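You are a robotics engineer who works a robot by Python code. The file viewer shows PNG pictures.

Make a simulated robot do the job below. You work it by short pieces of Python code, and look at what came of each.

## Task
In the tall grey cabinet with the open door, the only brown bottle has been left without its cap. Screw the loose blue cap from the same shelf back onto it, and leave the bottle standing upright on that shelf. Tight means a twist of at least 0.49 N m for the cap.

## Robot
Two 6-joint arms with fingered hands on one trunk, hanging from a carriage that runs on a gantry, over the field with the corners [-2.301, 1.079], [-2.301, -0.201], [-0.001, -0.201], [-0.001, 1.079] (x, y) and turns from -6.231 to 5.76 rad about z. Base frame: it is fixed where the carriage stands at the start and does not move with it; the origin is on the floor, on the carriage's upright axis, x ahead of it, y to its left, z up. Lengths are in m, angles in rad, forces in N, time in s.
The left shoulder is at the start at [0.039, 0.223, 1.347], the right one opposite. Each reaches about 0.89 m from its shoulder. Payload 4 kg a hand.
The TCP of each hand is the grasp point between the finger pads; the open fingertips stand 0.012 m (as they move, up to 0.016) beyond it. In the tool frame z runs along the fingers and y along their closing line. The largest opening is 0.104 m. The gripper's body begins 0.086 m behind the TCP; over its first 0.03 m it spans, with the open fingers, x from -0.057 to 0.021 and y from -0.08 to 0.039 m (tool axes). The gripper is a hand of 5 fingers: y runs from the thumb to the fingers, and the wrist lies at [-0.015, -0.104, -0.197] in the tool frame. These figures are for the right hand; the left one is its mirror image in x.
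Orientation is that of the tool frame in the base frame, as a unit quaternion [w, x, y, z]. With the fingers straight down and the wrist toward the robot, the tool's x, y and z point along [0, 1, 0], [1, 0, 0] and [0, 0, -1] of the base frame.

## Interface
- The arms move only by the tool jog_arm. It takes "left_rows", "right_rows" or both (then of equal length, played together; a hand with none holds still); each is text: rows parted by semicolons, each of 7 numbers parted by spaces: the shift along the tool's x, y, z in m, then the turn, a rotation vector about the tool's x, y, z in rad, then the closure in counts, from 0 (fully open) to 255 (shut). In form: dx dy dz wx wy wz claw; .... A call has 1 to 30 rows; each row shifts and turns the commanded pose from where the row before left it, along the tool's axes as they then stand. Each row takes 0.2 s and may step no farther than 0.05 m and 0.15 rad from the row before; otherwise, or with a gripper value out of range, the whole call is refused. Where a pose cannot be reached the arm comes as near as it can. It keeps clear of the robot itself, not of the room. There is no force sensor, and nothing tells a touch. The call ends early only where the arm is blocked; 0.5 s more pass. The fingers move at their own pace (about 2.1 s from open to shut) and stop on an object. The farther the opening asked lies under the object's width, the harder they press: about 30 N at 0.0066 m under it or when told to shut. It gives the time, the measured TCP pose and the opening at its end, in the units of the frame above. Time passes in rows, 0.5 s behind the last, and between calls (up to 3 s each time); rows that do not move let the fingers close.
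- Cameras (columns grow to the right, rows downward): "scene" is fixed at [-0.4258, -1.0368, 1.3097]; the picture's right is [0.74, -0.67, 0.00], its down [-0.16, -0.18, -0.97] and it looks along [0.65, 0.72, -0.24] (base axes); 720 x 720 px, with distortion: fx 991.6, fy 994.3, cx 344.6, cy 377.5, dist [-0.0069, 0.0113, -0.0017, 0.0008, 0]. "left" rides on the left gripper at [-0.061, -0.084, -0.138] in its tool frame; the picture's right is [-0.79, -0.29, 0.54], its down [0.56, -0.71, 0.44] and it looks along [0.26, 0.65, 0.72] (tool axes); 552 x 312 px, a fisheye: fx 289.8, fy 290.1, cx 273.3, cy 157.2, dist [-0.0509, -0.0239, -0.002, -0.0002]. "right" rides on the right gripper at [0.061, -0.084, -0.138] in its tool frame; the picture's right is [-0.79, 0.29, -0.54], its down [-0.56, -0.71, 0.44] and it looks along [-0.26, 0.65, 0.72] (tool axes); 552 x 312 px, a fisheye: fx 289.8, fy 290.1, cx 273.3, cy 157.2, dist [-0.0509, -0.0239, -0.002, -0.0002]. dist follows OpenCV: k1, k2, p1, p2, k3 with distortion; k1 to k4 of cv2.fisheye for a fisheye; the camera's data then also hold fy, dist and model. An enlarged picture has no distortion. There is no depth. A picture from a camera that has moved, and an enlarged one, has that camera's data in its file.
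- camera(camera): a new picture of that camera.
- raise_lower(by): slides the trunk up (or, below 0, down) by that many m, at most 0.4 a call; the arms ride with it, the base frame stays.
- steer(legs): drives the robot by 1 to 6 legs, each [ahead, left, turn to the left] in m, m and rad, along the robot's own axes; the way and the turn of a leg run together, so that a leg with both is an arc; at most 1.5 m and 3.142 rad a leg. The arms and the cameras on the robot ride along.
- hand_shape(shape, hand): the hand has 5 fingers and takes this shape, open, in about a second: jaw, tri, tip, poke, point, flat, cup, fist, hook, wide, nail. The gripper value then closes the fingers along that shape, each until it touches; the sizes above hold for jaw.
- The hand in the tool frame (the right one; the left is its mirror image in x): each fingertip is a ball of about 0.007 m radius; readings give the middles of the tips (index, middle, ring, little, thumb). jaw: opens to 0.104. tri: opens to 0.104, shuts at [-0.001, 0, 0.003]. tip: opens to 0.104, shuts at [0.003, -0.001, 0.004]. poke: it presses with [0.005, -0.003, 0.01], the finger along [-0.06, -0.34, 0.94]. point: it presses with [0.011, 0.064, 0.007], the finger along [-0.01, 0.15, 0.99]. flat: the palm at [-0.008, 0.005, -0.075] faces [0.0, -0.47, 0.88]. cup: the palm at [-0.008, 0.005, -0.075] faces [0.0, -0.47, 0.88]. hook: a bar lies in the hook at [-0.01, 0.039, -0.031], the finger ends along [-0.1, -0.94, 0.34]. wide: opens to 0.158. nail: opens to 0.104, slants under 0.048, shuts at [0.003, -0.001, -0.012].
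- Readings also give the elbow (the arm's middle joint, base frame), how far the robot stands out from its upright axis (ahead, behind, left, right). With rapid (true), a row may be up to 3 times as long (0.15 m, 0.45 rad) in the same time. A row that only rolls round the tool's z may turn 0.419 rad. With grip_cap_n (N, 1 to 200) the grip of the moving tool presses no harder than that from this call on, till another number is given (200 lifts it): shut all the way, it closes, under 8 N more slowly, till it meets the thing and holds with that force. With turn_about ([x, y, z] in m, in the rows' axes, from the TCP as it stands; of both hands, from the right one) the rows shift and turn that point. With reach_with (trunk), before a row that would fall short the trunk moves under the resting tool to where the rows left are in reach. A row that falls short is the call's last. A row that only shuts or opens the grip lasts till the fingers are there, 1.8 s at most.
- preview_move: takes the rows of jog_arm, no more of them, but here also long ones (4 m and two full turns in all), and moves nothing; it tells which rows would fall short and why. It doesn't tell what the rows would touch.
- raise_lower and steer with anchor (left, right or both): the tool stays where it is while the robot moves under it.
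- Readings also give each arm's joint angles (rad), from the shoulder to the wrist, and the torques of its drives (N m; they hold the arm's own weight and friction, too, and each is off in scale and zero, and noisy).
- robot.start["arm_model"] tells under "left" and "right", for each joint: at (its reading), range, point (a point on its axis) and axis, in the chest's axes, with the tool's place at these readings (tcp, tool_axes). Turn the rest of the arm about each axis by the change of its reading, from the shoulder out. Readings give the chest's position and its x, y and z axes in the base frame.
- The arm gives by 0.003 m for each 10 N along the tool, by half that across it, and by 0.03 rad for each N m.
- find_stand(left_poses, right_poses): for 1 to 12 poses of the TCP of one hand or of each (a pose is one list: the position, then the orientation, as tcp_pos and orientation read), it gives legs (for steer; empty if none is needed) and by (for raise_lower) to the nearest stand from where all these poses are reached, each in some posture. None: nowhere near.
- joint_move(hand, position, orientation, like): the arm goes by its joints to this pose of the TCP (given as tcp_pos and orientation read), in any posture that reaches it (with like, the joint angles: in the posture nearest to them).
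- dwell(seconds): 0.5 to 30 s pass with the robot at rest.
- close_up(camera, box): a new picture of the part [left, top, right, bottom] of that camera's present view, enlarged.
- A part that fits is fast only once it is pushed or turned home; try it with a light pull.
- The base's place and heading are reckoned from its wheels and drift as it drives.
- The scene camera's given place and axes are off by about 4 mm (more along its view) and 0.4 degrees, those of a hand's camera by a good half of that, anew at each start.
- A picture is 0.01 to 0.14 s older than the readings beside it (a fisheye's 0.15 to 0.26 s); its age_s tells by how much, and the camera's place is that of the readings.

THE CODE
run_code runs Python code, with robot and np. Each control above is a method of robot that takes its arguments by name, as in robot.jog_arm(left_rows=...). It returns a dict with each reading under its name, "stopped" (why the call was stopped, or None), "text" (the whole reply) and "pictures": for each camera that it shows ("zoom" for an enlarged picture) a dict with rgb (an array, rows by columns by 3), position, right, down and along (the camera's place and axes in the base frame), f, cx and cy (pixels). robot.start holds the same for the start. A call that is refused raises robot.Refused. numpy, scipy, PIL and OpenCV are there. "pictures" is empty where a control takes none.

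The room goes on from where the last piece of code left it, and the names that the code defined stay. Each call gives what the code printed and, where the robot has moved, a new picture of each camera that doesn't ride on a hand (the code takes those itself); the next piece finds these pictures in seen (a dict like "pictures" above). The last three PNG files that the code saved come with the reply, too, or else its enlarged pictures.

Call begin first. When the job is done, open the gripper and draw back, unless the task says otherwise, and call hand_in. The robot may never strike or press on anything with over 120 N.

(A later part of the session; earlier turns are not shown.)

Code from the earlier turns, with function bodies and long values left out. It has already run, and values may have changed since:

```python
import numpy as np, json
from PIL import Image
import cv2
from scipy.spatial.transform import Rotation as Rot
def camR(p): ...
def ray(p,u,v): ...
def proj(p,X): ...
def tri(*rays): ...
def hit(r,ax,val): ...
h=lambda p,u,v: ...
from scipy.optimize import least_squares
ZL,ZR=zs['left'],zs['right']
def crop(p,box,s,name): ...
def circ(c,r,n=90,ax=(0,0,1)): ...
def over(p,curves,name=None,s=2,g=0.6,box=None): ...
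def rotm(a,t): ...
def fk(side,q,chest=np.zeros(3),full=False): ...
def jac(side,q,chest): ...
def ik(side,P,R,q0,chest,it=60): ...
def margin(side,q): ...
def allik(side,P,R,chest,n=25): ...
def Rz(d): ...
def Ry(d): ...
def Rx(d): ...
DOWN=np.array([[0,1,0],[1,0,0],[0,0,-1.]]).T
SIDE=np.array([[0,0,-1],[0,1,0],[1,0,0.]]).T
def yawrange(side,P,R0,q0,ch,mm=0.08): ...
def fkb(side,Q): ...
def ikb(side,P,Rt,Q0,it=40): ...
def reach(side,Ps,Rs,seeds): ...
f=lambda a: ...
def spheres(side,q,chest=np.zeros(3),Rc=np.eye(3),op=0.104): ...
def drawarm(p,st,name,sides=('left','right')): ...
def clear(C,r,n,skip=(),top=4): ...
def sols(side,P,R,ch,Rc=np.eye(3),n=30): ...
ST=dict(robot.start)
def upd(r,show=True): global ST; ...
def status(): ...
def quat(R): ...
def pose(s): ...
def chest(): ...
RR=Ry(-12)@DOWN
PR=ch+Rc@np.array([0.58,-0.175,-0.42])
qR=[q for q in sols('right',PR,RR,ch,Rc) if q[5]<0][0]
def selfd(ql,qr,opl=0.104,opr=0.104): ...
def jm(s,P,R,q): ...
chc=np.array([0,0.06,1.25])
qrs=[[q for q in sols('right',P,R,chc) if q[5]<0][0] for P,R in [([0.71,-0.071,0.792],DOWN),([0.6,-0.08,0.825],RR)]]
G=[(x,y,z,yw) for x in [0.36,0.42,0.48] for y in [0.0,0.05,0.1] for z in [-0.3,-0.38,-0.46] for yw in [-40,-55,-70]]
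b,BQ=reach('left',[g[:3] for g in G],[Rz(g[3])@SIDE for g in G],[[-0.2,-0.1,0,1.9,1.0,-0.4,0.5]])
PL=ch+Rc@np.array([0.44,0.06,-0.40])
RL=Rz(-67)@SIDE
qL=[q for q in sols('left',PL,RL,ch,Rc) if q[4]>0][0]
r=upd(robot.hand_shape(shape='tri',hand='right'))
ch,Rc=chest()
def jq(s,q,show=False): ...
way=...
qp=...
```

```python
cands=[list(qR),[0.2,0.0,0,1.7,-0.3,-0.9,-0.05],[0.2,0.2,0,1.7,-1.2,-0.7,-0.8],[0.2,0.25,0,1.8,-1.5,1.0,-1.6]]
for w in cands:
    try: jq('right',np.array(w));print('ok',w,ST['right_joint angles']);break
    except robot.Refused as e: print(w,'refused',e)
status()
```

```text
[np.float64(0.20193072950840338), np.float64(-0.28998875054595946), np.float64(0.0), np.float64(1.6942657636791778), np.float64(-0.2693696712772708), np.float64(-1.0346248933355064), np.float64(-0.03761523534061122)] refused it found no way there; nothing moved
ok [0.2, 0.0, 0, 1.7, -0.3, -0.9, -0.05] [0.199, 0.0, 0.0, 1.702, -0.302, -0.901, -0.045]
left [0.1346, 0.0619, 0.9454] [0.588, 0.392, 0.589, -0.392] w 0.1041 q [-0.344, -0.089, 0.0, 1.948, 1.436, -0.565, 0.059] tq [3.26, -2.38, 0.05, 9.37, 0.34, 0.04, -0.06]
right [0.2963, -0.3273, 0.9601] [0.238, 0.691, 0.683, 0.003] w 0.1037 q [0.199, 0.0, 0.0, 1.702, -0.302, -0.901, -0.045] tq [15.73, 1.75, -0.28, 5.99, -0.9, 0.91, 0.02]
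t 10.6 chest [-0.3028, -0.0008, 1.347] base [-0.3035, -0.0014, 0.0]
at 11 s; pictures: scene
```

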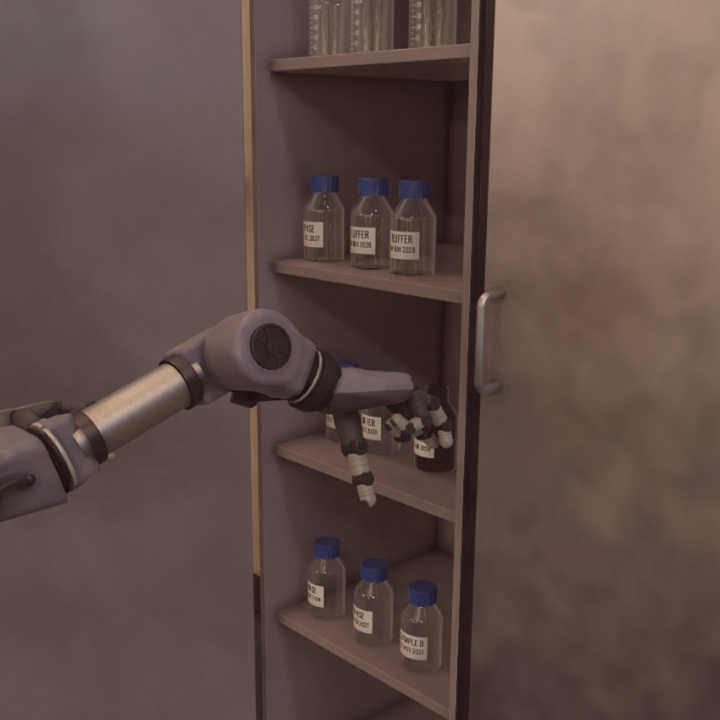

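```python
CLAW={'left':0,'right':0}
def mkrows(P0,R0,targets,claw,ds=0.02,da=0.08):
    rows=[];Pc,Rc_=np.array(P0,float),R0
    for P,R in targets:
        P=np.array(P,float);rv=Rot.from_matrix(Rc_.T@R).as_rotvec()
        n=max(1,int(np.ceil(max(np.linalg.norm(P-Pc)/ds,np.linalg.norm(rv)/da)-1e-9)));d=(P-Pc)/n;dR=Rot.from_rotvec(rv/n).as_matrix()
        for i in range(n):
            rows.append(list(Rc_.T@d)+list(rv/n)+[claw]);Rc_=Rc_@dR
        Pc=P
    return rows
def txt(rows): return '; '.join(' '.join('%.5f'%x for x in r[:6])+' %d'%round(r[6]) for r in rows)
def prev(s,targets,ds=0.05,da=0.15):
    P0,R0=pose(s);rows=mkrows(P0,R0,targets,CLAW[s],ds,da)
    r=robot.preview_move(**{s+'_rows':txt(rows)});print(len(rows),'rows:',r['text'])
def go(s,targets,ds=0.02,da=0.08,show=True,**kw):
    P0,R0=pose(s);rows=mkrows(P0,R0,targets,CLAW[s],ds,da)
    for i in range(0,len(rows),30):
        r=upd(robot.jog_arm(**{s+'_rows':txt(rows[i:i+30])},**kw),False)
        if r.get('stopped'): print(r['text']);break
    P,R=pose(s)
    if show: print(s,'at',P,'err mm',((P-np.array(targets[-1][0]))*1000).round(1),'deg',np.degrees(Rot.from_matrix(R@targets[-1][1].T).as_rotvec()).round(2),'w',ST[s+'_gripper_width'],'q',ST[s+'_joint angles'],'chest z',ST['chest position'][2])
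    return r
def grip(s,c,n=1,**kw):
    CLAW[s]=c;r=upd(robot.jog_arm(**{s+'_rows':txt([[0]*6+[c]]*n)},**kw),False);print(s,'w',ST[s+'_gripper_width'],ST[s+'_fingertips']);return r
ch,Rc=chest()
prev('right',[(ch+Rc@np.array([0.58,-0.175,-0.42]),RR)])
prev('right',[(ch+Rc@np.array([0.71,-0.131,-0.43]),RR),(ch+Rc@np.array([0.71,-0.131,-0.458]),DOWN)])
prev('right',[(ch+Rc@np.array([0.54,-0.2,-0.44]),Rz(40)@DOWN),(ch+Rc@np.array([0.54,-0.10,-0.46]),Rz(40)@DOWN),(ch+Rc@np.array([0.54,-0.10,-0.46]),Rz(130)@DOWN)])
prev('left',[(ch+Rc@np.array([0.54,-0.10,-0.515]),Rz(-72)@SIDE)])
```

```text
4 rows: right hand would fall short: row 3, 4 (row 3: the arm would meet the robot's body; short by 0.013 m and 0.035 rad; the last pose is in reach with the trunk moved by 0.2 m; with reach_with the robot looks for a place from which the rows are in reach)
right fingertips at the last pose, as now bent (base frame): [[0.335, -0.163, 0.936], [0.336, -0.184, 0.935], [0.26, -0.2, 0.979], [0.255, -0.216, 0.984], [0.22, -0.174, 0.912]]
7 rows: every row is in reach
right fingertips at the last pose, as now bent (base frame): [[0.466, -0.118, 0.886], [0.467, -0.139, 0.885], [0.401, -0.155, 0.944], [0.398, -0.171, 0.95], [0.348, -0.129, 0.887]]
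20 rows: right hand would fall short: row 9 (row 9: the arm would meet the robot's body; short by 0.034 m and 0.0 rad; another posture of the arm reaches the last pose; with reach_with the robot looks for a place from which the rows are in reach)
right fingertips at the last pose, as now bent (base frame): [[0.192, -0.062, 0.884], [0.207, -0.048, 0.883], [0.262, -0.088, 0.942], [0.276, -0.08, 0.948], [0.276, -0.145, 0.885]]
5 rows: left hand would fall short: row 3, 4, 5 (row 3: the arm would meet the robot's body; short by 0.042 m and 0.017 rad; no clear posture reaches the last pose from here; with reach_with the robot looks for a place from which the rows are in reach)
left fingertips at the last pose, as now bent (base frame): [[0.294, -0.083, 0.844], [0.295, -0.084, 0.823], [0.294, -0.08, 0.802], [0.285, -0.064, 0.778], [0.183, -0.119, 0.833]]
at 11 s; pictures: scene
```

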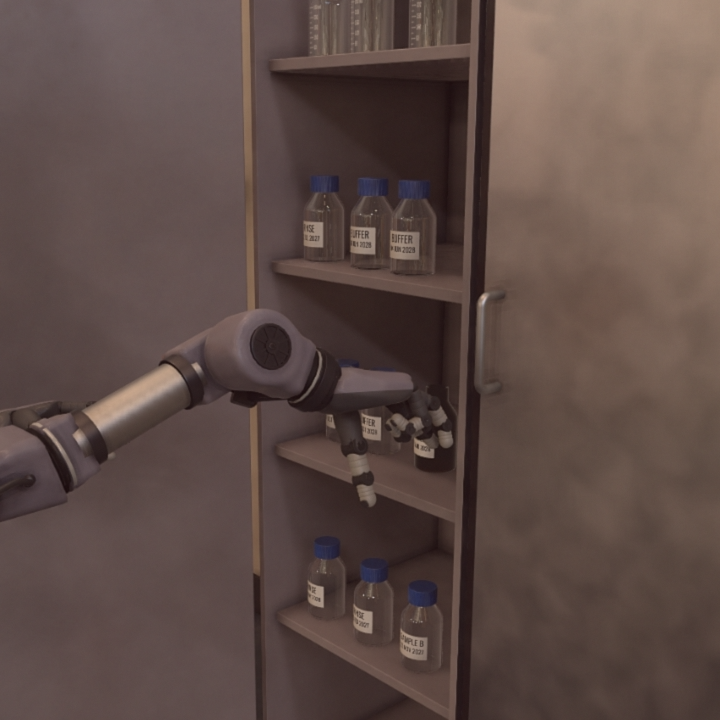

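```python
import re
def W(s,q):
    ch,Rc=chest();p,R=fk(s,np.array(q,float));return ch+Rc@p,Rc@R
def probe(s,q1,rest):
    q2s=np.arange(-0.04,-0.401,-0.02)
    P0,R0=pose(s);tg=[W(s,[q1,q2,0]+rest) for q2 in q2s]
    rows=mkrows(P0,R0,tg,0,10,10)
    t=robot.preview_move(**{s+'_rows':txt(rows)})['text'].split('\n')[0]
    m=re.search(r'row (\d+)',t)
    print(s,q1,q2s[int(m.group(1))-1].round(2) if m else None,t[t.find('('):t.find('(')+70])
for q1 in [0.0,0.2,0.4,0.6,0.8]: probe('right',q1,[1.3,-0.3,-1.0,0])
for q1 in [-0.4,-0.2,0.0,0.2,0.4,0.6]: probe('left',q1,[1.4,1.5,-0.6,0])
```

```text
right 0.0 -0.22 (row 10: the arm would meet the robot's body; short by 0.01 m and 0.01
right 0.2 -0.22 (row 10: the arm would meet the robot's body; short by 0.015 m and 0.0
right 0.4 -0.24 (row 11: the arm would meet the robot's body; short by 0.007 m and 0.0
right 0.6 -0.32 (row 15: the arm would meet the robot's body; short by 0.011 m and 0.0
right 0.8 -0.38 (row 18: the arm would meet the robot's body; short by 0.008 m and 0.0
left -0.4 -0.2 (row 9: the arm would meet the robot's body; short by 0.01 m and 0.017
left -0.2 -0.2 (row 9: the arm would meet the robot's body; short by 0.004 m and 0.0 
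left 0.0 -0.22 (row 10: the arm would meet the robot's body; short by 0.013 m and 0.0
left 0.2 -0.2 (row 9: the arm would meet the robot's body; short by 0.004 m and 0.0 
left 0.4 -0.24 (row 11: the arm would meet the robot's body; short by 0.011 m and 0.0
left 0.6 -0.32 (row 15: the arm would meet the robot's body; short by 0.013 m and 0.0
at 11 s; pictures: scene
```

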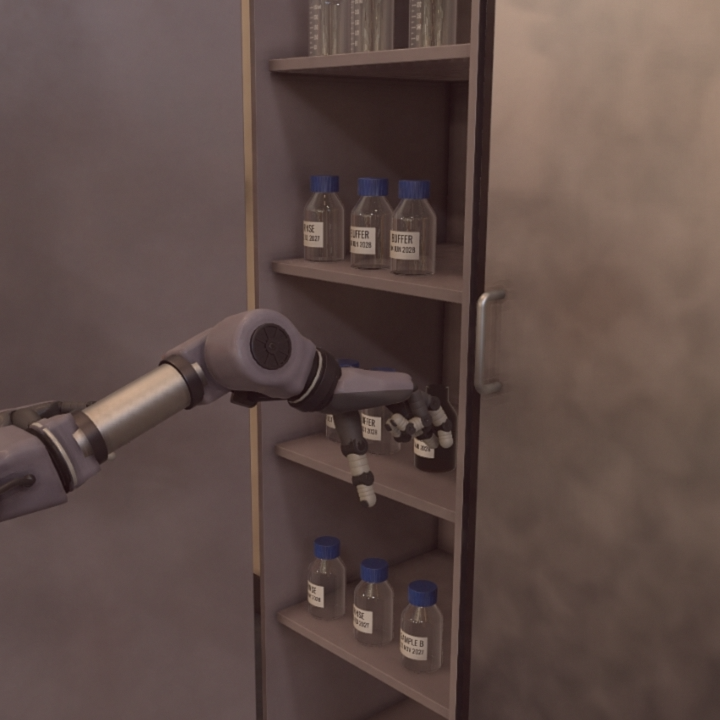

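```python
def q2min(q1): return np.interp(q1,[0.3,0.4,0.6,0.8],[-0.185,-0.215,-0.295,-0.355])
def tm(Q): Q=np.atleast_2d(Q);return Q[:,1]-q2min(Q[:,0])
def reach2(side,Ps,Rs,seeds):
    n=len(Ps);best=np.full(n,-1.);BQ=np.zeros((n,7))
    for s in seeds:
        Q,e,mg=ikb(side,np.array(Ps),np.array(Rs),np.tile(s,(n,1)))
        mg=np.minimum(mg,3*tm(Q));mg[e>1e-3]=-1;u=mg>best;best[u]=mg[u];BQ[u]=Q[u]
    return best,BQ
yaws=list(range(20,161,10));lyaws=[-50,-60,-70,-80,-90,-100,-110]
grid=[(x,y,z) for z in [-0.38,-0.43,-0.48,-0.52] for x in [0.44,0.5,0.56,0.62] for y in [0,-0.03,-0.06,-0.09]]
n=len(grid)
b=reach2('right',[g for g in grid for y in yaws],[Rz(y)@DOWN for g in grid for y in yaws],[[0.4,-0.1,0,1.4,0.4,-1.6,-1.2]])[0].reshape(n,-1)
b2=reach2('right',[g for g in grid for y in yaws],[Rz(y)@DOWN for g in grid for y in yaws],[[0.4,0.07,0,1.3,-2.45,1.45,1.8]])[0].reshape(n,-1)
bl=reach2('left',[np.array(g)-[0,0,0.055] for g in grid for y in lyaws],[Rz(y)@SIDE for g in grid for y in lyaws],[[0.1,-0.15,0,1.1,1.9,-0.7,-0.7]])[0].reshape(n,-1)
print(yaws,lyaws)
for g,x,x2,l in zip(grid,b,b2,bl):
    if l.max()>0.02: print(g,f(x),f(x2),f(l))
```

```text
[20, 30, 40, 50, 60, 70, 80, 90, 100, 110, 120, 130, 140, 150, 160] [-50, -60, -70, -80, -90, -100, -110]
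(0.44, 0, -0.38) ............... ............... ...####
(0.44, -0.03, -0.38) ............... ....+###+...... ....###
(0.44, -0.06, -0.38) ............... ...#####+...... .....+#
(0.5, 0, -0.38) ............... .....+###+..... ...####
(0.5, -0.03, -0.38) ............... ...+#####+..... ....###
(0.5, -0.06, -0.38) ............... ..+######+..... .....##
(0.5, -0.09, -0.38) ............... ..######+...... ......+
(0.56, 0, -0.38) .........+++... ....########+.. ..+####
(0.56, -0.03, -0.38) ........++...+. ...+#########.. ...+###
(0.56, -0.06, -0.38) ......+#+...... ..+########+++. ....+##
(0.56, -0.09, -0.38) .....###+...... ..########++... .....#.
(0.62, 0, -0.38) ......+##...... ...+#####...... ..###..
(0.62, -0.03, -0.38) .....#####..... ...######...... ..+##..
(0.62, -0.06, -0.38) ....######..... ..+######...... ...##..
(0.62, -0.09, -0.38) ..+#######..... ..#######+..... ...+#..
(0.44, 0, -0.43) ............... ........++..... ..#####
(0.44, -0.03, -0.43) ............... ...+#####+..... ...+###
(0.44, -0.06, -0.43) ............... ..+######+..... ....+##
(0.44, -0.09, -0.43) ............... ..#######+..... ......+
(0.5, 0, -0.43) ............... .....+#####++.. .+#####
(0.5, -0.03, -0.43) ............... ...+######++... ...####
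(0.5, -0.06, -0.43) ............... ..+#######+.... ....###
(0.5, -0.09, -0.43) .......++...... ..########+.... .....+#
(0.56, 0, -0.43) .........+++... ...+#######.... +####..
(0.56, -0.03, -0.43) .......+####... ...+########... ..###..
(0.56, -0.06, -0.43) ......+######.. ..+#########... ...+#..
(0.56, -0.09, -0.43) .....#####+++.. ..##########+.. ....#..
(0.62, 0, -0.43) .....+##....... ...+####....... ###....
(0.62, -0.03, -0.43) ....+####...... ..+#####....... +##....
(0.62, -0.06, -0.43) ...+#####...... ..+#####....... .##....
(0.44, 0, -0.48) ............... ......++++#+... +######
(0.44, -0.03, -0.48) ............... ...+#######+... .+#####
(0.44, -0.06, -0.48) ............... ..+#######+.... ...+###
(0.44, -0.09, -0.48) ............... ..########+.... ....+##
(0.5, 0, -0.48) ............... ....+#######+.. #####..
(0.5, -0.03, -0.48) ............... ...+########+.. .+###..
(0.5, -0.06, -0.48) .........+++... ..+##########+. ..+##..
(0.5, -0.09, -0.48) .......+#++.... .+##########++. ...+#..
(0.56, 0, -0.48) ........+#..... ...+######..... +##....
(0.56, -0.03, -0.48) .......####.... ...#######..... .##....
(0.56, -0.06, -0.48) ......#####.... ..+########.... .#.....
(0.44, 0, -0.52) ............... .....++++##++.. +####..
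(0.44, -0.03, -0.52) ............... ...#########+.. .####..
(0.44, -0.06, -0.52) ............... ..+#########+.. ..###..
(0.44, -0.09, -0.52) ............... .+##########+.. ...+...
(0.5, 0, -0.52) ............... ....+#######... .##....
(0.5, -0.03, -0.52) ...........++.. ...#########+.. .#.....
at 11 s; pictures: none, as the robot has not moved
```

```python
upd(robot.raise_lower(by=-0.10),False)
ch,Rc=chest()
CLAW['right']=75
tg=[(ch+np.array([0.69,-0.25,-0.41]),RR),(ch+np.array([0.70,-0.135,-0.418]),RR)]
prev('right',tg)
go('right',tg)
upd(robot.steer(legs=[[0.10,0.065,0]]))
def cur(s):
    ch,Rc=chest();return spheres(s,ST[s+'_joint angles'],ch,Rc,ST[s+'_gripper_width'])
print(clear(*cur('right')),clear(*cur('left')))
def cams():
    out={}
    for c in('left','right'):
        out[c]=robot.camera(camera=c)['pictures'][c]
    a=np.vstack([cv2.resize((255*(out[c]['rgb']/255.)**0.75).astype('uint8'),None,fx=2,fy=2,interpolation=cv2.INTER_CUBIC) for c in out]);Image.fromarray(a).save('cams.png');return out
C1=cams()
```

```text
6 rows: every row is in reach
right fingertips at the last pose, as now bent (base frame): [[0.453, -0.123, 0.837], [0.454, -0.144, 0.836], [0.377, -0.161, 0.88], [0.373, -0.177, 0.885], [0.337, -0.135, 0.813]]
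right at [ 0.394 -0.135  0.827] err mm [-3.1  0.6 -1.2] deg [-0.14 -0.18 -0.18] w 0.0727 q [0.553, -0.271, 0.0, 1.136, -0.353, -0.852, 0.157] chest z 1.2465
left [0.2326, 0.1263, 0.8476] [0.59, 0.39, 0.59, -0.39] w 0.1041 q [-0.344, -0.091, 0.0, 1.95, 1.435, -0.564, 0.059] tq [3.08, -2.34, 0.06, 9.48, 0.29, -0.01, -0.01]
right [0.4941, -0.069, 0.8269] [0.075, 0.702, 0.704, 0.074] w 0.0727 q [0.553, -0.271, 0.0, 1.136, -0.351, -0.852, 0.155] tq [20.71, -3.2, -0.3, 6.36, -0.83, 0.95, 0.03]
t 17.2 chest [-0.2024, 0.0646, 1.247] base [-0.2022, 0.0656, 0.005]
[(0.04, 'rwall', 'fing'), (0.064, 'rcab', 'fing'), (0.075, 'shelf', 'fing'), (0.107, 'handle', 'palm')] [(0.129, 'door', 'wrist'), (0.299, 'lwall', 'fing'), (0.303, 'shelf', 'fing'), (0.367, 'upper', 'fing')]
at 17 s; pictures: scene, cams.png
```

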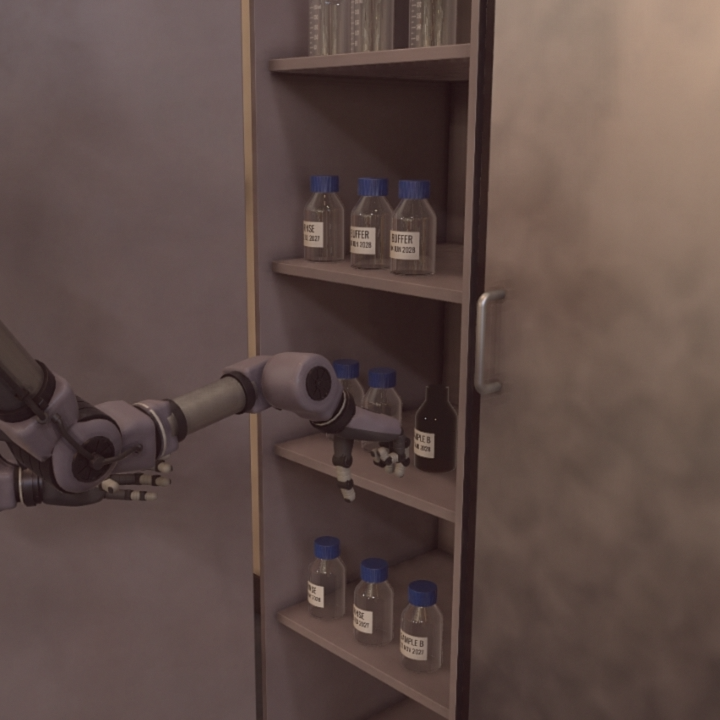

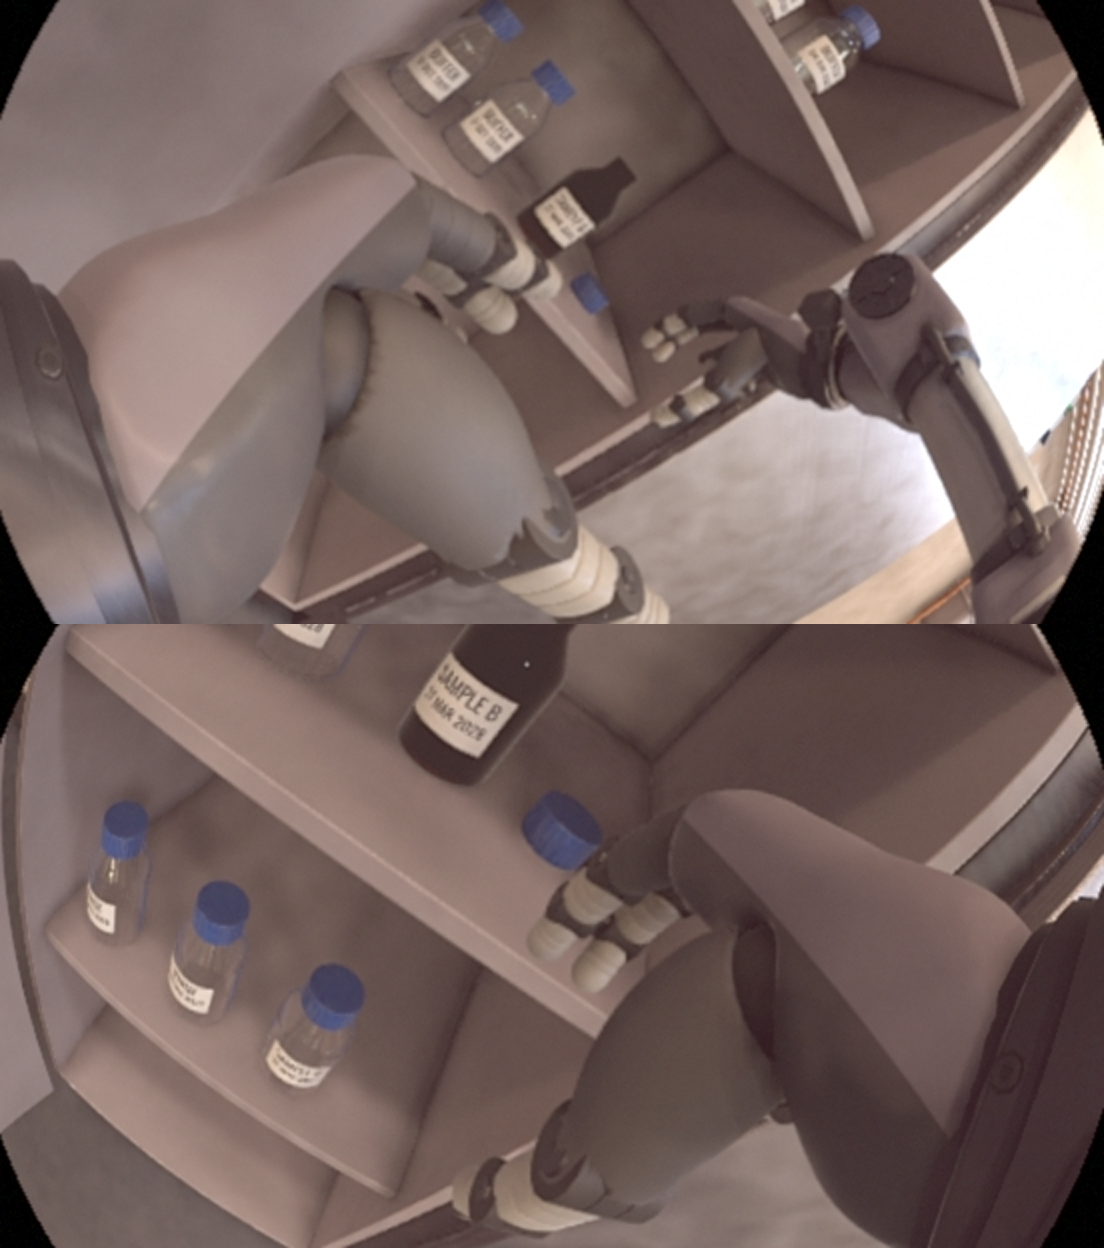

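```python
def zoom(cam,X,half=40,ref=None):
    p=ref if ref is not None else robot.camera(camera=cam)['pictures'][cam]
    u,v=proj(p,X)[0];H,Wd=p['rgb'].shape[:2]
    u=min(max(u,half),Wd-half);v=min(max(v,half),H-half)
    return robot.close_up(camera=cam,box=[int(u-half),int(v-half),int(u+half),int(v+half)])['pictures']['zoom']
def bluemask(p):
    a=cv2.GaussianBlur(p['rgb'].astype(np.float32),(0,0),1.2);return (a[...,2]-a[...,0])/(a.sum(2)+30)
def bluecont(p,X,th=0.04):
    m=(bluemask(p)>th).astype('uint8');cs,_=cv2.findContours(m,cv2.RETR_EXTERNAL,cv2.CHAIN_APPROX_NONE);uv=proj(p,X)[0]
    cs=[c for c in cs if len(c)>60];c=min(cs,key=lambda c:np.linalg.norm(c[:,0].mean(0)-uv));return c[:,0].astype(float)
def cylpts(top,r,hh,ax=(0,0,1)):
    ax=np.array(ax,float);ax/=np.linalg.norm(ax);return np.vstack([circ(top,r,72,ax),circ(np.array(top)-ax*hh,r,72,ax)])
from scipy.spatial import ConvexHull
def hulld(p,pts,c):
    E=ConvexHull(proj(p,pts)).equations;return (c@E[:,:2].T+E[:,2]).max(1)
def fitcap(views,X0,r=None,hh=None):
    cs=[bluecont(p,np.array(X0)-[0,0,0.012]) for p in views]
    def res(x):
        pts=cylpts(x[:3],r or x[3],hh or x[4]);return np.concatenate([hulld(p,pts,c[::3]) for p,c in zip(views,cs)])
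    s=least_squares(res,list(X0)+[0.023,0.025],loss='cauchy',f_scale=1.0,x_scale=0.001,diff_step=1e-4)
    print('cap fit',s.x.round(4),'med res',np.median(np.abs(s.fun)).round(2));return s.x
CAP=np.array([0.7096,-0.0712,0.8024])
fitcap([ZL,ZR],CAP)
zl=zoom('left',CAP,30);zr=zoom('right',CAP,45)
x=fitcap([zl,zr],CAP)
Image.fromarray(np.hstack([over(z,[cylpts(x[:3],x[3],x[4])],s=1) for z in(zl,zr)])).save('a.png')
```

```text
cap fit [ 0.71  -0.071  0.8    0.022  0.025] med res 0.79
cap fit [ 0.71  -0.071  0.795  0.023  0.024] med res 0.82
at 17 s; pictures: a.png
```

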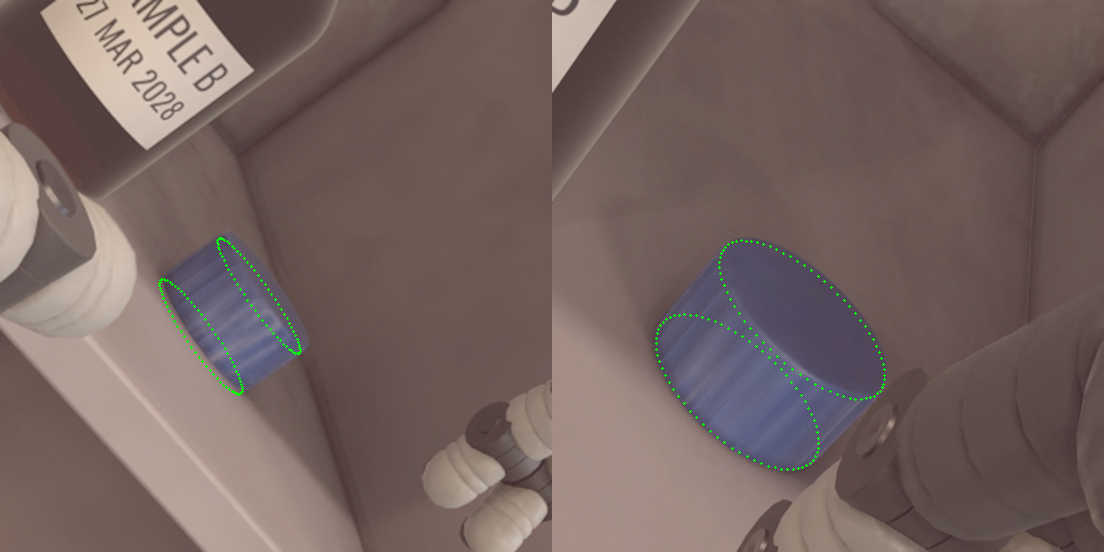

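```python
np.set_printoptions(precision=4,suppress=True,linewidth=160)
upd(robot.steer(legs=[[0.13,0,0]]))
print(clear(*cur('right')),clear(*cur('left')))
C1=cams()
zl=zoom('left',CAP,45,C1['left']);zr=zoom('right',CAP,70,C1['right'])
x=fitcap([zl,zr],CAP)
Image.fromarray(np.hstack([over(z,[cylpts(x[:3],x[3],x[4])],s=1) for z in(zl,zr)])).save('a.png')
```

```text
left [0.3625, 0.1276, 0.8476] [0.59, 0.39, 0.59, -0.39] w 0.1041 q [-0.346, -0.091, 0.0, 1.95, 1.435, -0.564, 0.059] tq [3.37, -2.47, 0.11, 9.31, 0.37, 0.06, -0.05]
right [0.6231, -0.0685, 0.8282] [0.075, 0.703, 0.704, 0.074] w 0.0727 q [0.553, -0.271, 0.0, 1.136, -0.351, -0.852, 0.155] tq [20.56, -3.53, -0.27, 6.25, -0.93, 0.98, 0.06]
t 19.1 chest [-0.0729, 0.0645, 1.247] base [-0.0698, 0.064, -0.0]
[(0.022, 'rwall', 'palm'), (0.028, 'cap', 'fing'), (0.034, 'shelf', 'thumb'), (0.047, 'bottle', 'fing')] [(0.087, 'door', 'wrist'), (0.176, 'shelf', 'fing'), (0.181, 'lwall', 'fing'), (0.256, 'b2', 'fing')]
cap fit [ 0.707  -0.07    0.7991  0.0225  0.0229] med res 1.64
at 19 s; pictures: scene, cams.png, a.png
```

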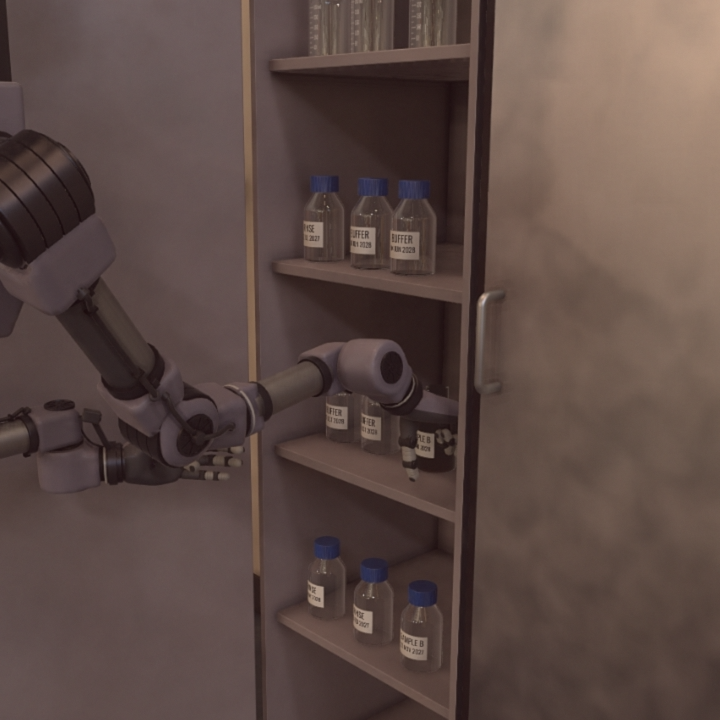

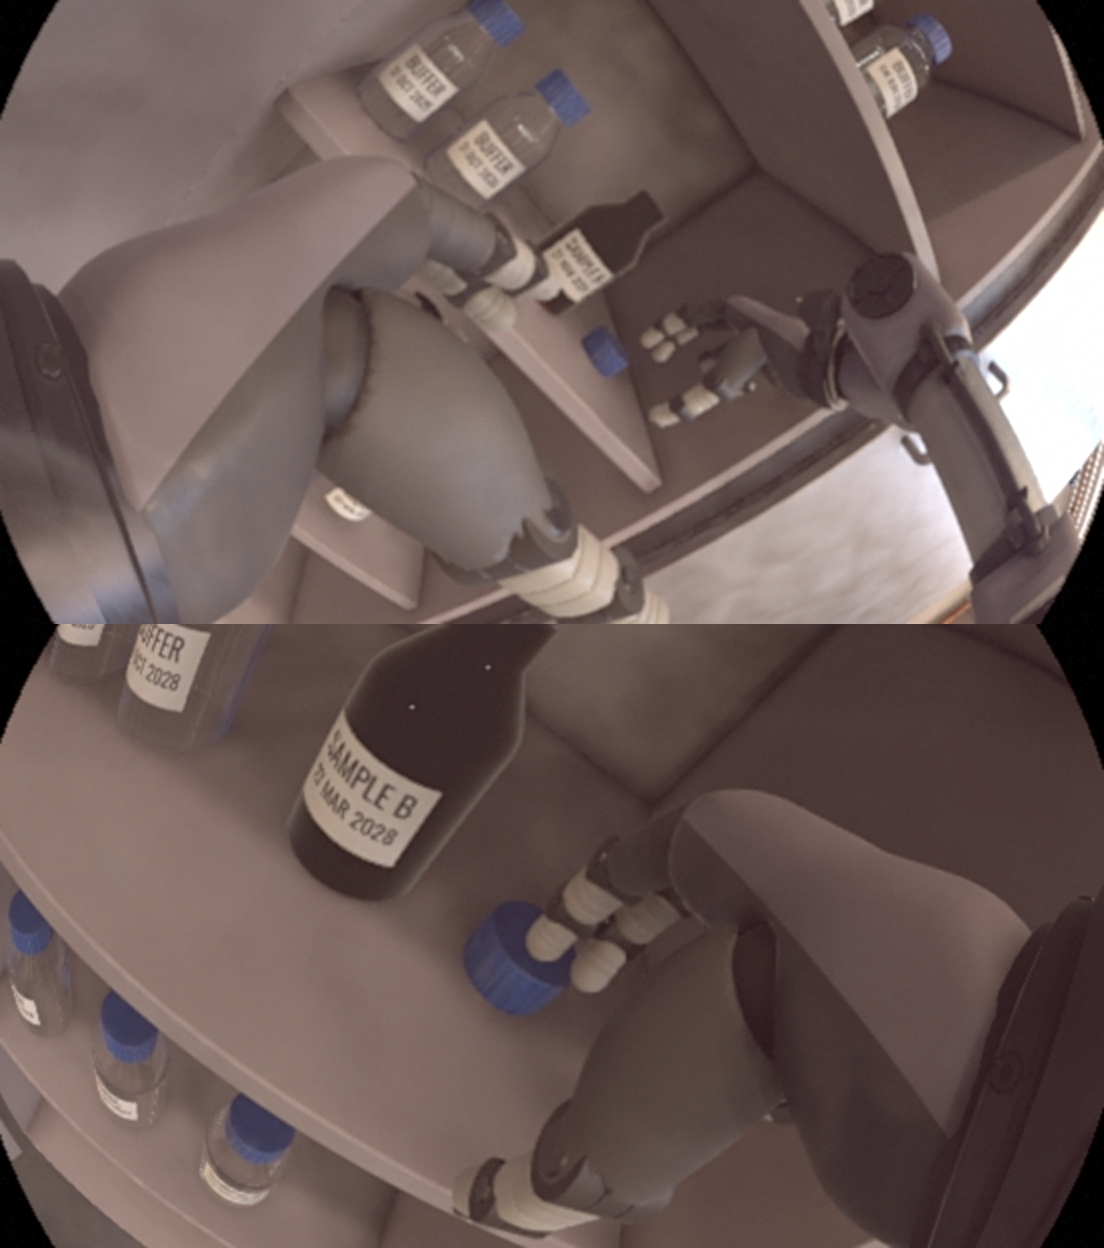

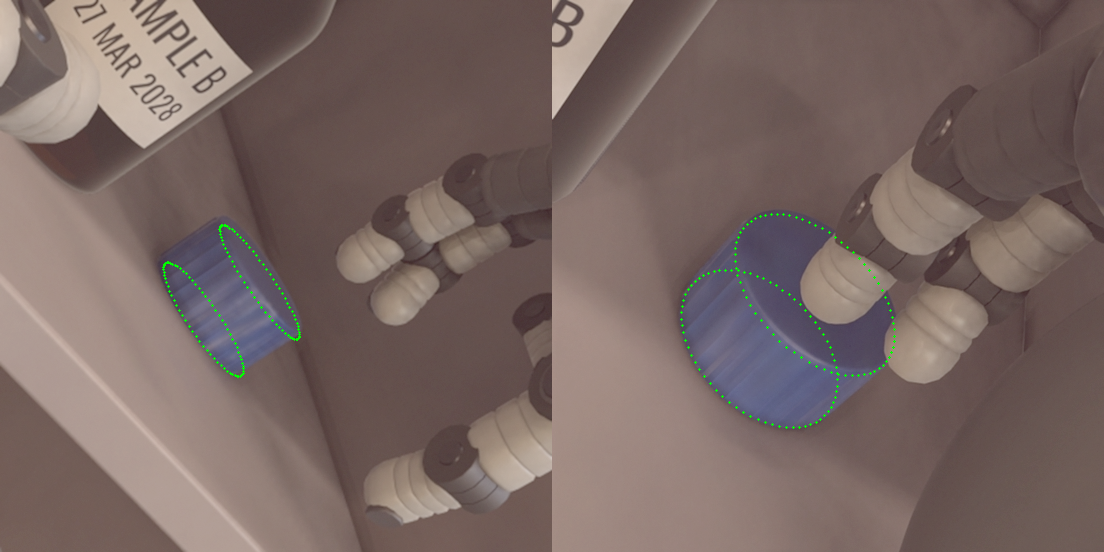

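```python
upd(robot.steer(legs=[[0.055,0,0]]),False);print(pose('right')[0],ST['chest position'])
tg=[([0.708,-0.070,0.824],RR),([0.708,-0.070,0.803],DOWN)]
prev('right',tg)
go('right',tg,ds=0.008,da=0.04)
print(clear(*cur('right'),top=6),clear(*cur('left')))
C1=cams()
zl=zoom('left',CAP,45,C1['left']);zr=zoom('right',CAP,90,C1['right'])
x=fitcap([zl,zr],CAP)
def tips(s):
    P,R=pose(s);return P+np.array(ST[s+'_fingertips'])@R.T
Image.fromarray(np.hstack([over(z,[cylpts(x[:3],x[3],x[4]),tips('right')],s=1) for z in(zl,zr)])).save('a.png')
```

```text
[ 0.6779 -0.068   0.828 ] [-0.0192, 0.0648, 1.2457]
3 rows: every row is in reach
right fingertips at the last pose, as now bent (base frame): [[0.753, -0.06, 0.799], [0.753, -0.08, 0.799], [0.702, -0.096, 0.858], [0.699, -0.112, 0.865], [0.664, -0.07, 0.8]]
right at [ 0.7104 -0.0701  0.8037] err mm [ 2.4 -0.1  0.7] deg [ 0.   -0.16 -0.08] w 0.0727 q [0.838, -0.216, 0.0, 0.648, -0.283, -0.862, 0.234] chest z 1.2475
[(0.011, 'cap', 'thumb'), (0.016, 'shelf', 'fing'), (0.017, 'rwall', 'wrist'), (0.021, 'upper', 'wrist'), (0.032, 'bottle', 'palm'), (0.046, 'neck', 'palm')] [(0.068, 'door', 'wrist'), (0.122, 'shelf', 'fing'), (0.135, 'lwall', 'fing'), (0.201, 'b2', 'fing')]
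cap fit [ 0.7106 -0.0705  0.8     0.0219  0.0244] med res 2.29
at 23 s; pictures: scene, cams.png, a.png
```

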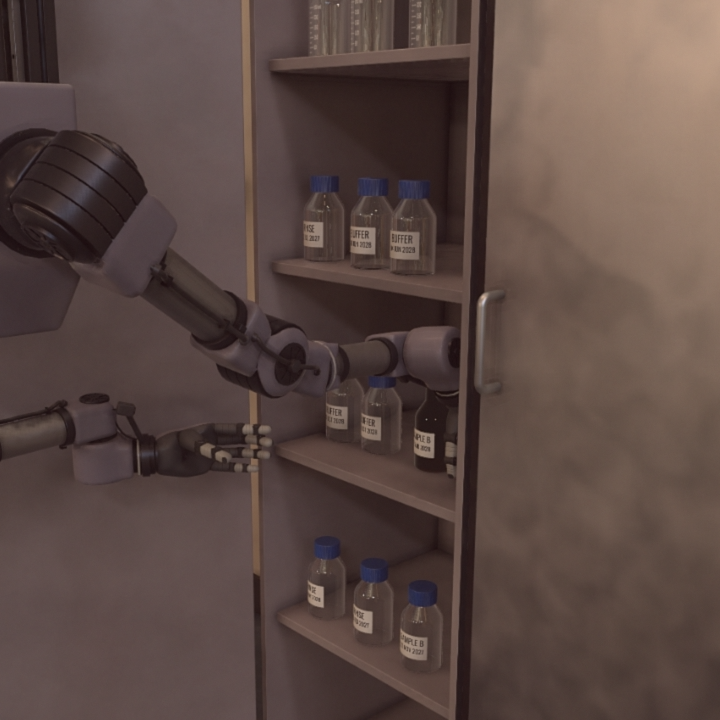

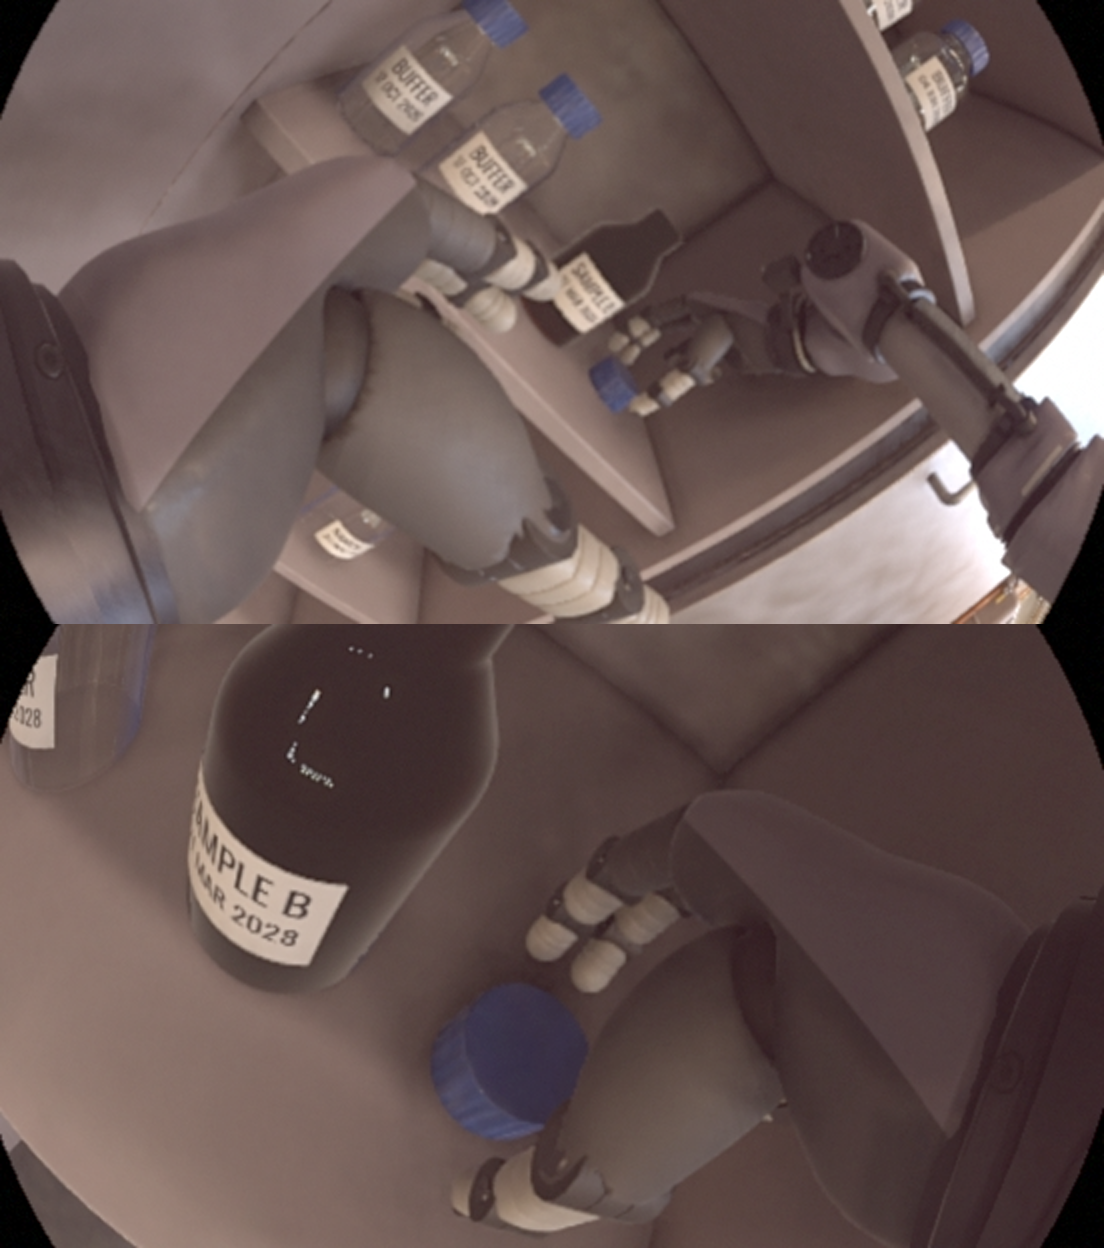

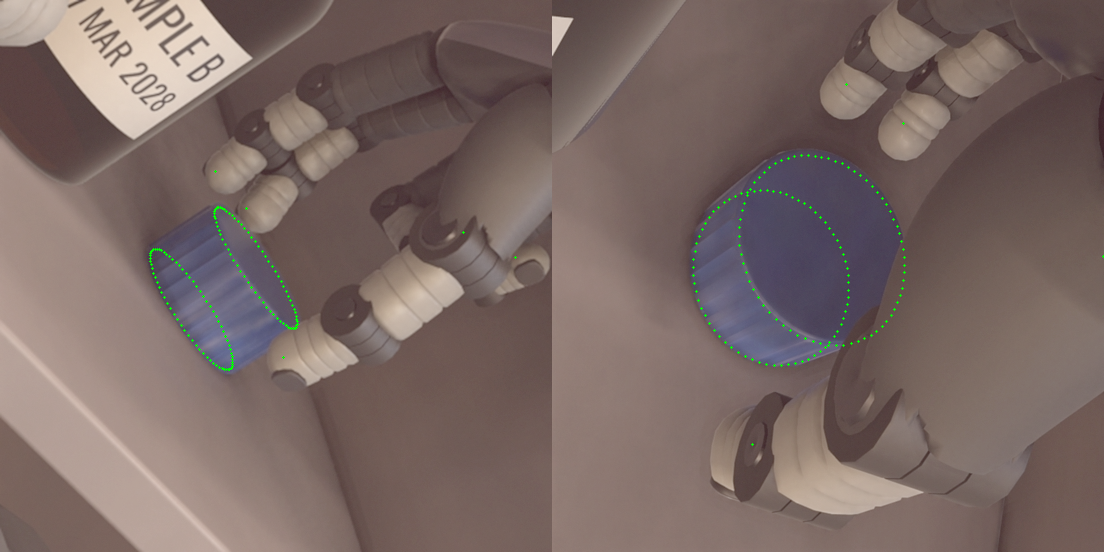

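```python
go('right',[([0.7100,-0.0703,0.7915],DOWN)],ds=0.004)
grip('right',125,2)
grip('right',255,3,grip_cap_n=15)
status()
C1=cams()
zl=zoom('left',CAP,45,C1['left']);zr=zoom('right',CAP,90,C1['right'])
Image.fromarray(np.hstack([over(z,[cylpts(x[:3],x[3],x[4]),tips('right')],s=1) for z in(zl,zr)])).save('a.png')
```

```text
right at [ 0.7088 -0.0699  0.7911] err mm [-1.2  0.4 -0.4] deg [ 0.16 -0.16 -0.08] w 0.0727 q [0.846, -0.213, 0.0, 0.586, -0.291, -0.812, 0.251] chest z 1.2475
right w 0.0529 [[0.0087, 0.0335, 0.0045], [-0.0098, 0.0345, 0.0044], [-0.0264, -0.0079, -0.0554], [-0.0414, -0.0101, -0.0622], [0.0003, -0.0336, 0.0031]]
right w 0.0395 [[0.0083, 0.0258, 0.0036], [-0.0108, 0.026, 0.0037], [-0.0259, -0.0071, -0.0609], [-0.0416, -0.0095, -0.0655], [0.0002, -0.0279, 0.0026]]
left [0.4177, 0.1276, 0.8471] [0.59, 0.39, 0.59, -0.39] w 0.1041 q [-0.346, -0.093, 0.0, 1.95, 1.435, -0.564, 0.059] tq [3.53, -2.06, 0.03, 9.32, 0.34, 0.03, -0.05]
right [0.7086, -0.07, 0.7908] [0.0, 0.708, 0.707, 0.002] w 0.0395 q [0.846, -0.213, 0.0, 0.586, -0.291, -0.812, 0.251] tq [24.57, -1.94, -0.19, 5.92, -0.88, 0.7, 0.06]
t 26.8 chest [-0.0179, 0.066, 1.2475] base [-0.0186, 0.0651, 0.007]
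at 27 s; pictures: scene, cams.png, a.png
```

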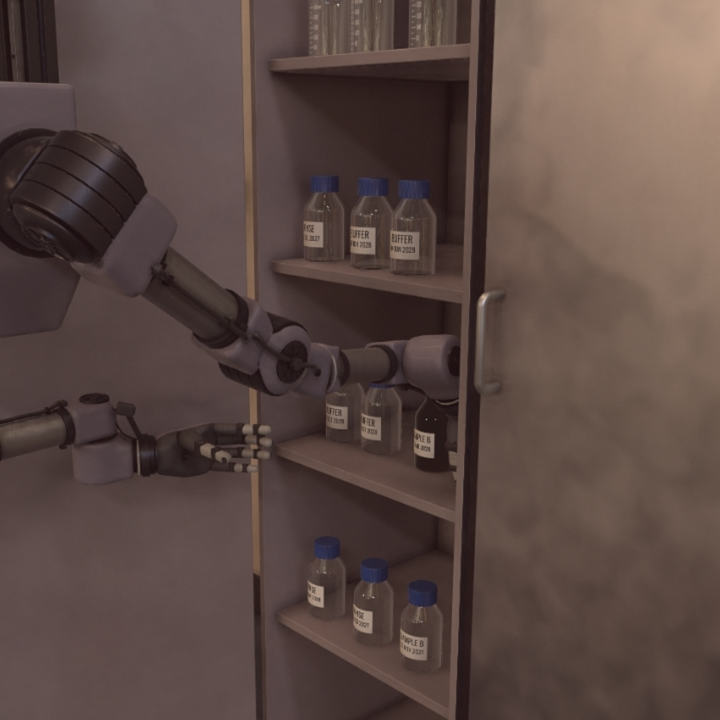

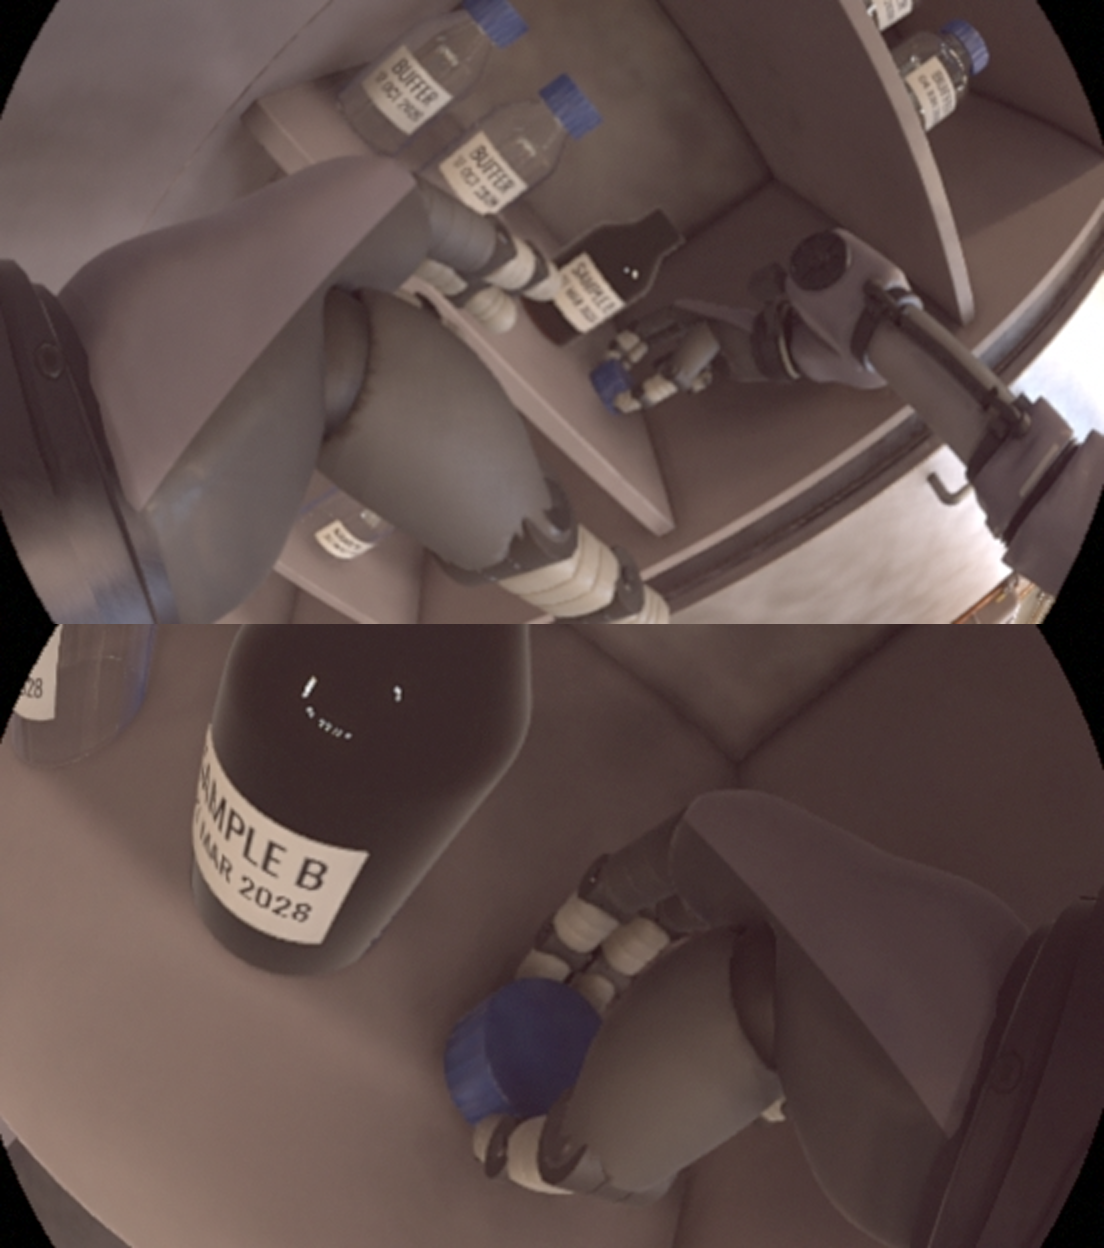

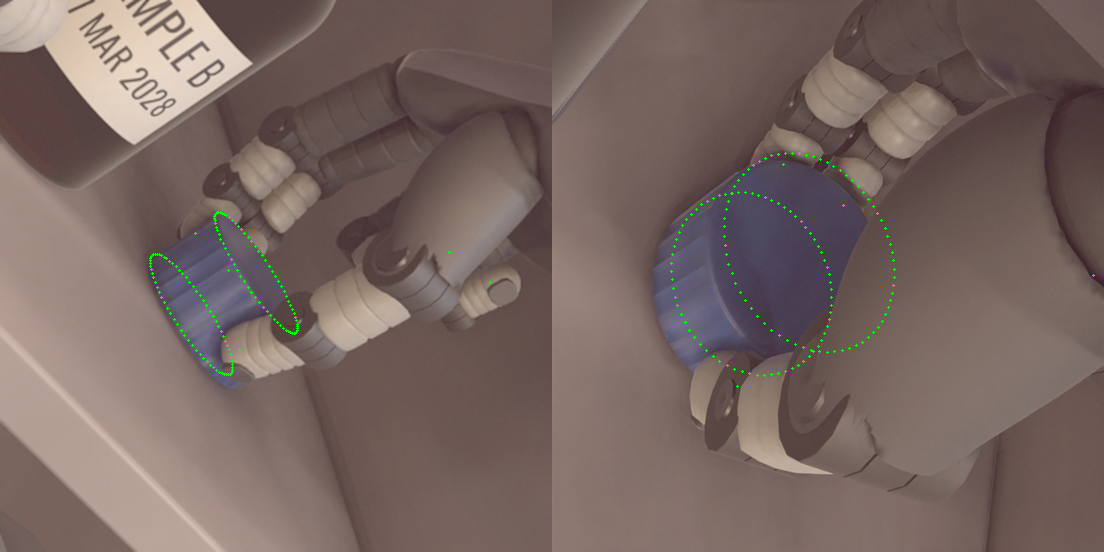

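```python
go('right',[([0.7085,-0.070,0.803],DOWN),([0.700,-0.069,0.815],Ry(-10)@DOWN)],ds=0.006,da=0.04)
print(clear(*cur('right'),top=6))
upd(robot.steer(legs=[[-0.30,0,0]]))
C1=cams()
```

```text
right at [ 0.7029 -0.0689  0.8143] err mm [ 2.9  0.1 -0.7] deg [-0.07  0.18 -0.09] w 0.0389 q [0.656, -0.243, 0.0, 0.937, -0.342, -0.801, 0.206] chest z 1.2475
[(0.004, 'cap', 'thumb'), (0.02, 'rwall', 'wrist'), (0.023, 'shelf', 'thumb'), (0.031, 'bottle', 'palm'), (0.038, 'upper', 'wrist'), (0.044, 'neck', 'palm')]
left [0.114, 0.1267, 0.8462] [0.589, 0.39, 0.59, -0.39] w 0.1041 q [-0.346, -0.093, 0.0, 1.95, 1.433, -0.564, 0.059] tq [4.21, -2.94, 0.08, 9.48, 0.35, 0.13, -0.06]
right [0.3965, -0.0709, 0.8141] [0.059, 0.705, 0.704, 0.06] w 0.038 q [0.654, -0.243, 0.0, 0.941, -0.342, -0.801, 0.206] tq [23.36, -3.17, -0.28, 6.54, -0.91, 1.11, 0.08]
t 30.8 chest [-0.3218, 0.064, 1.2469] base [-0.3184, 0.0653, 0.009]
at 31 s; pictures: scene, cams.png
```

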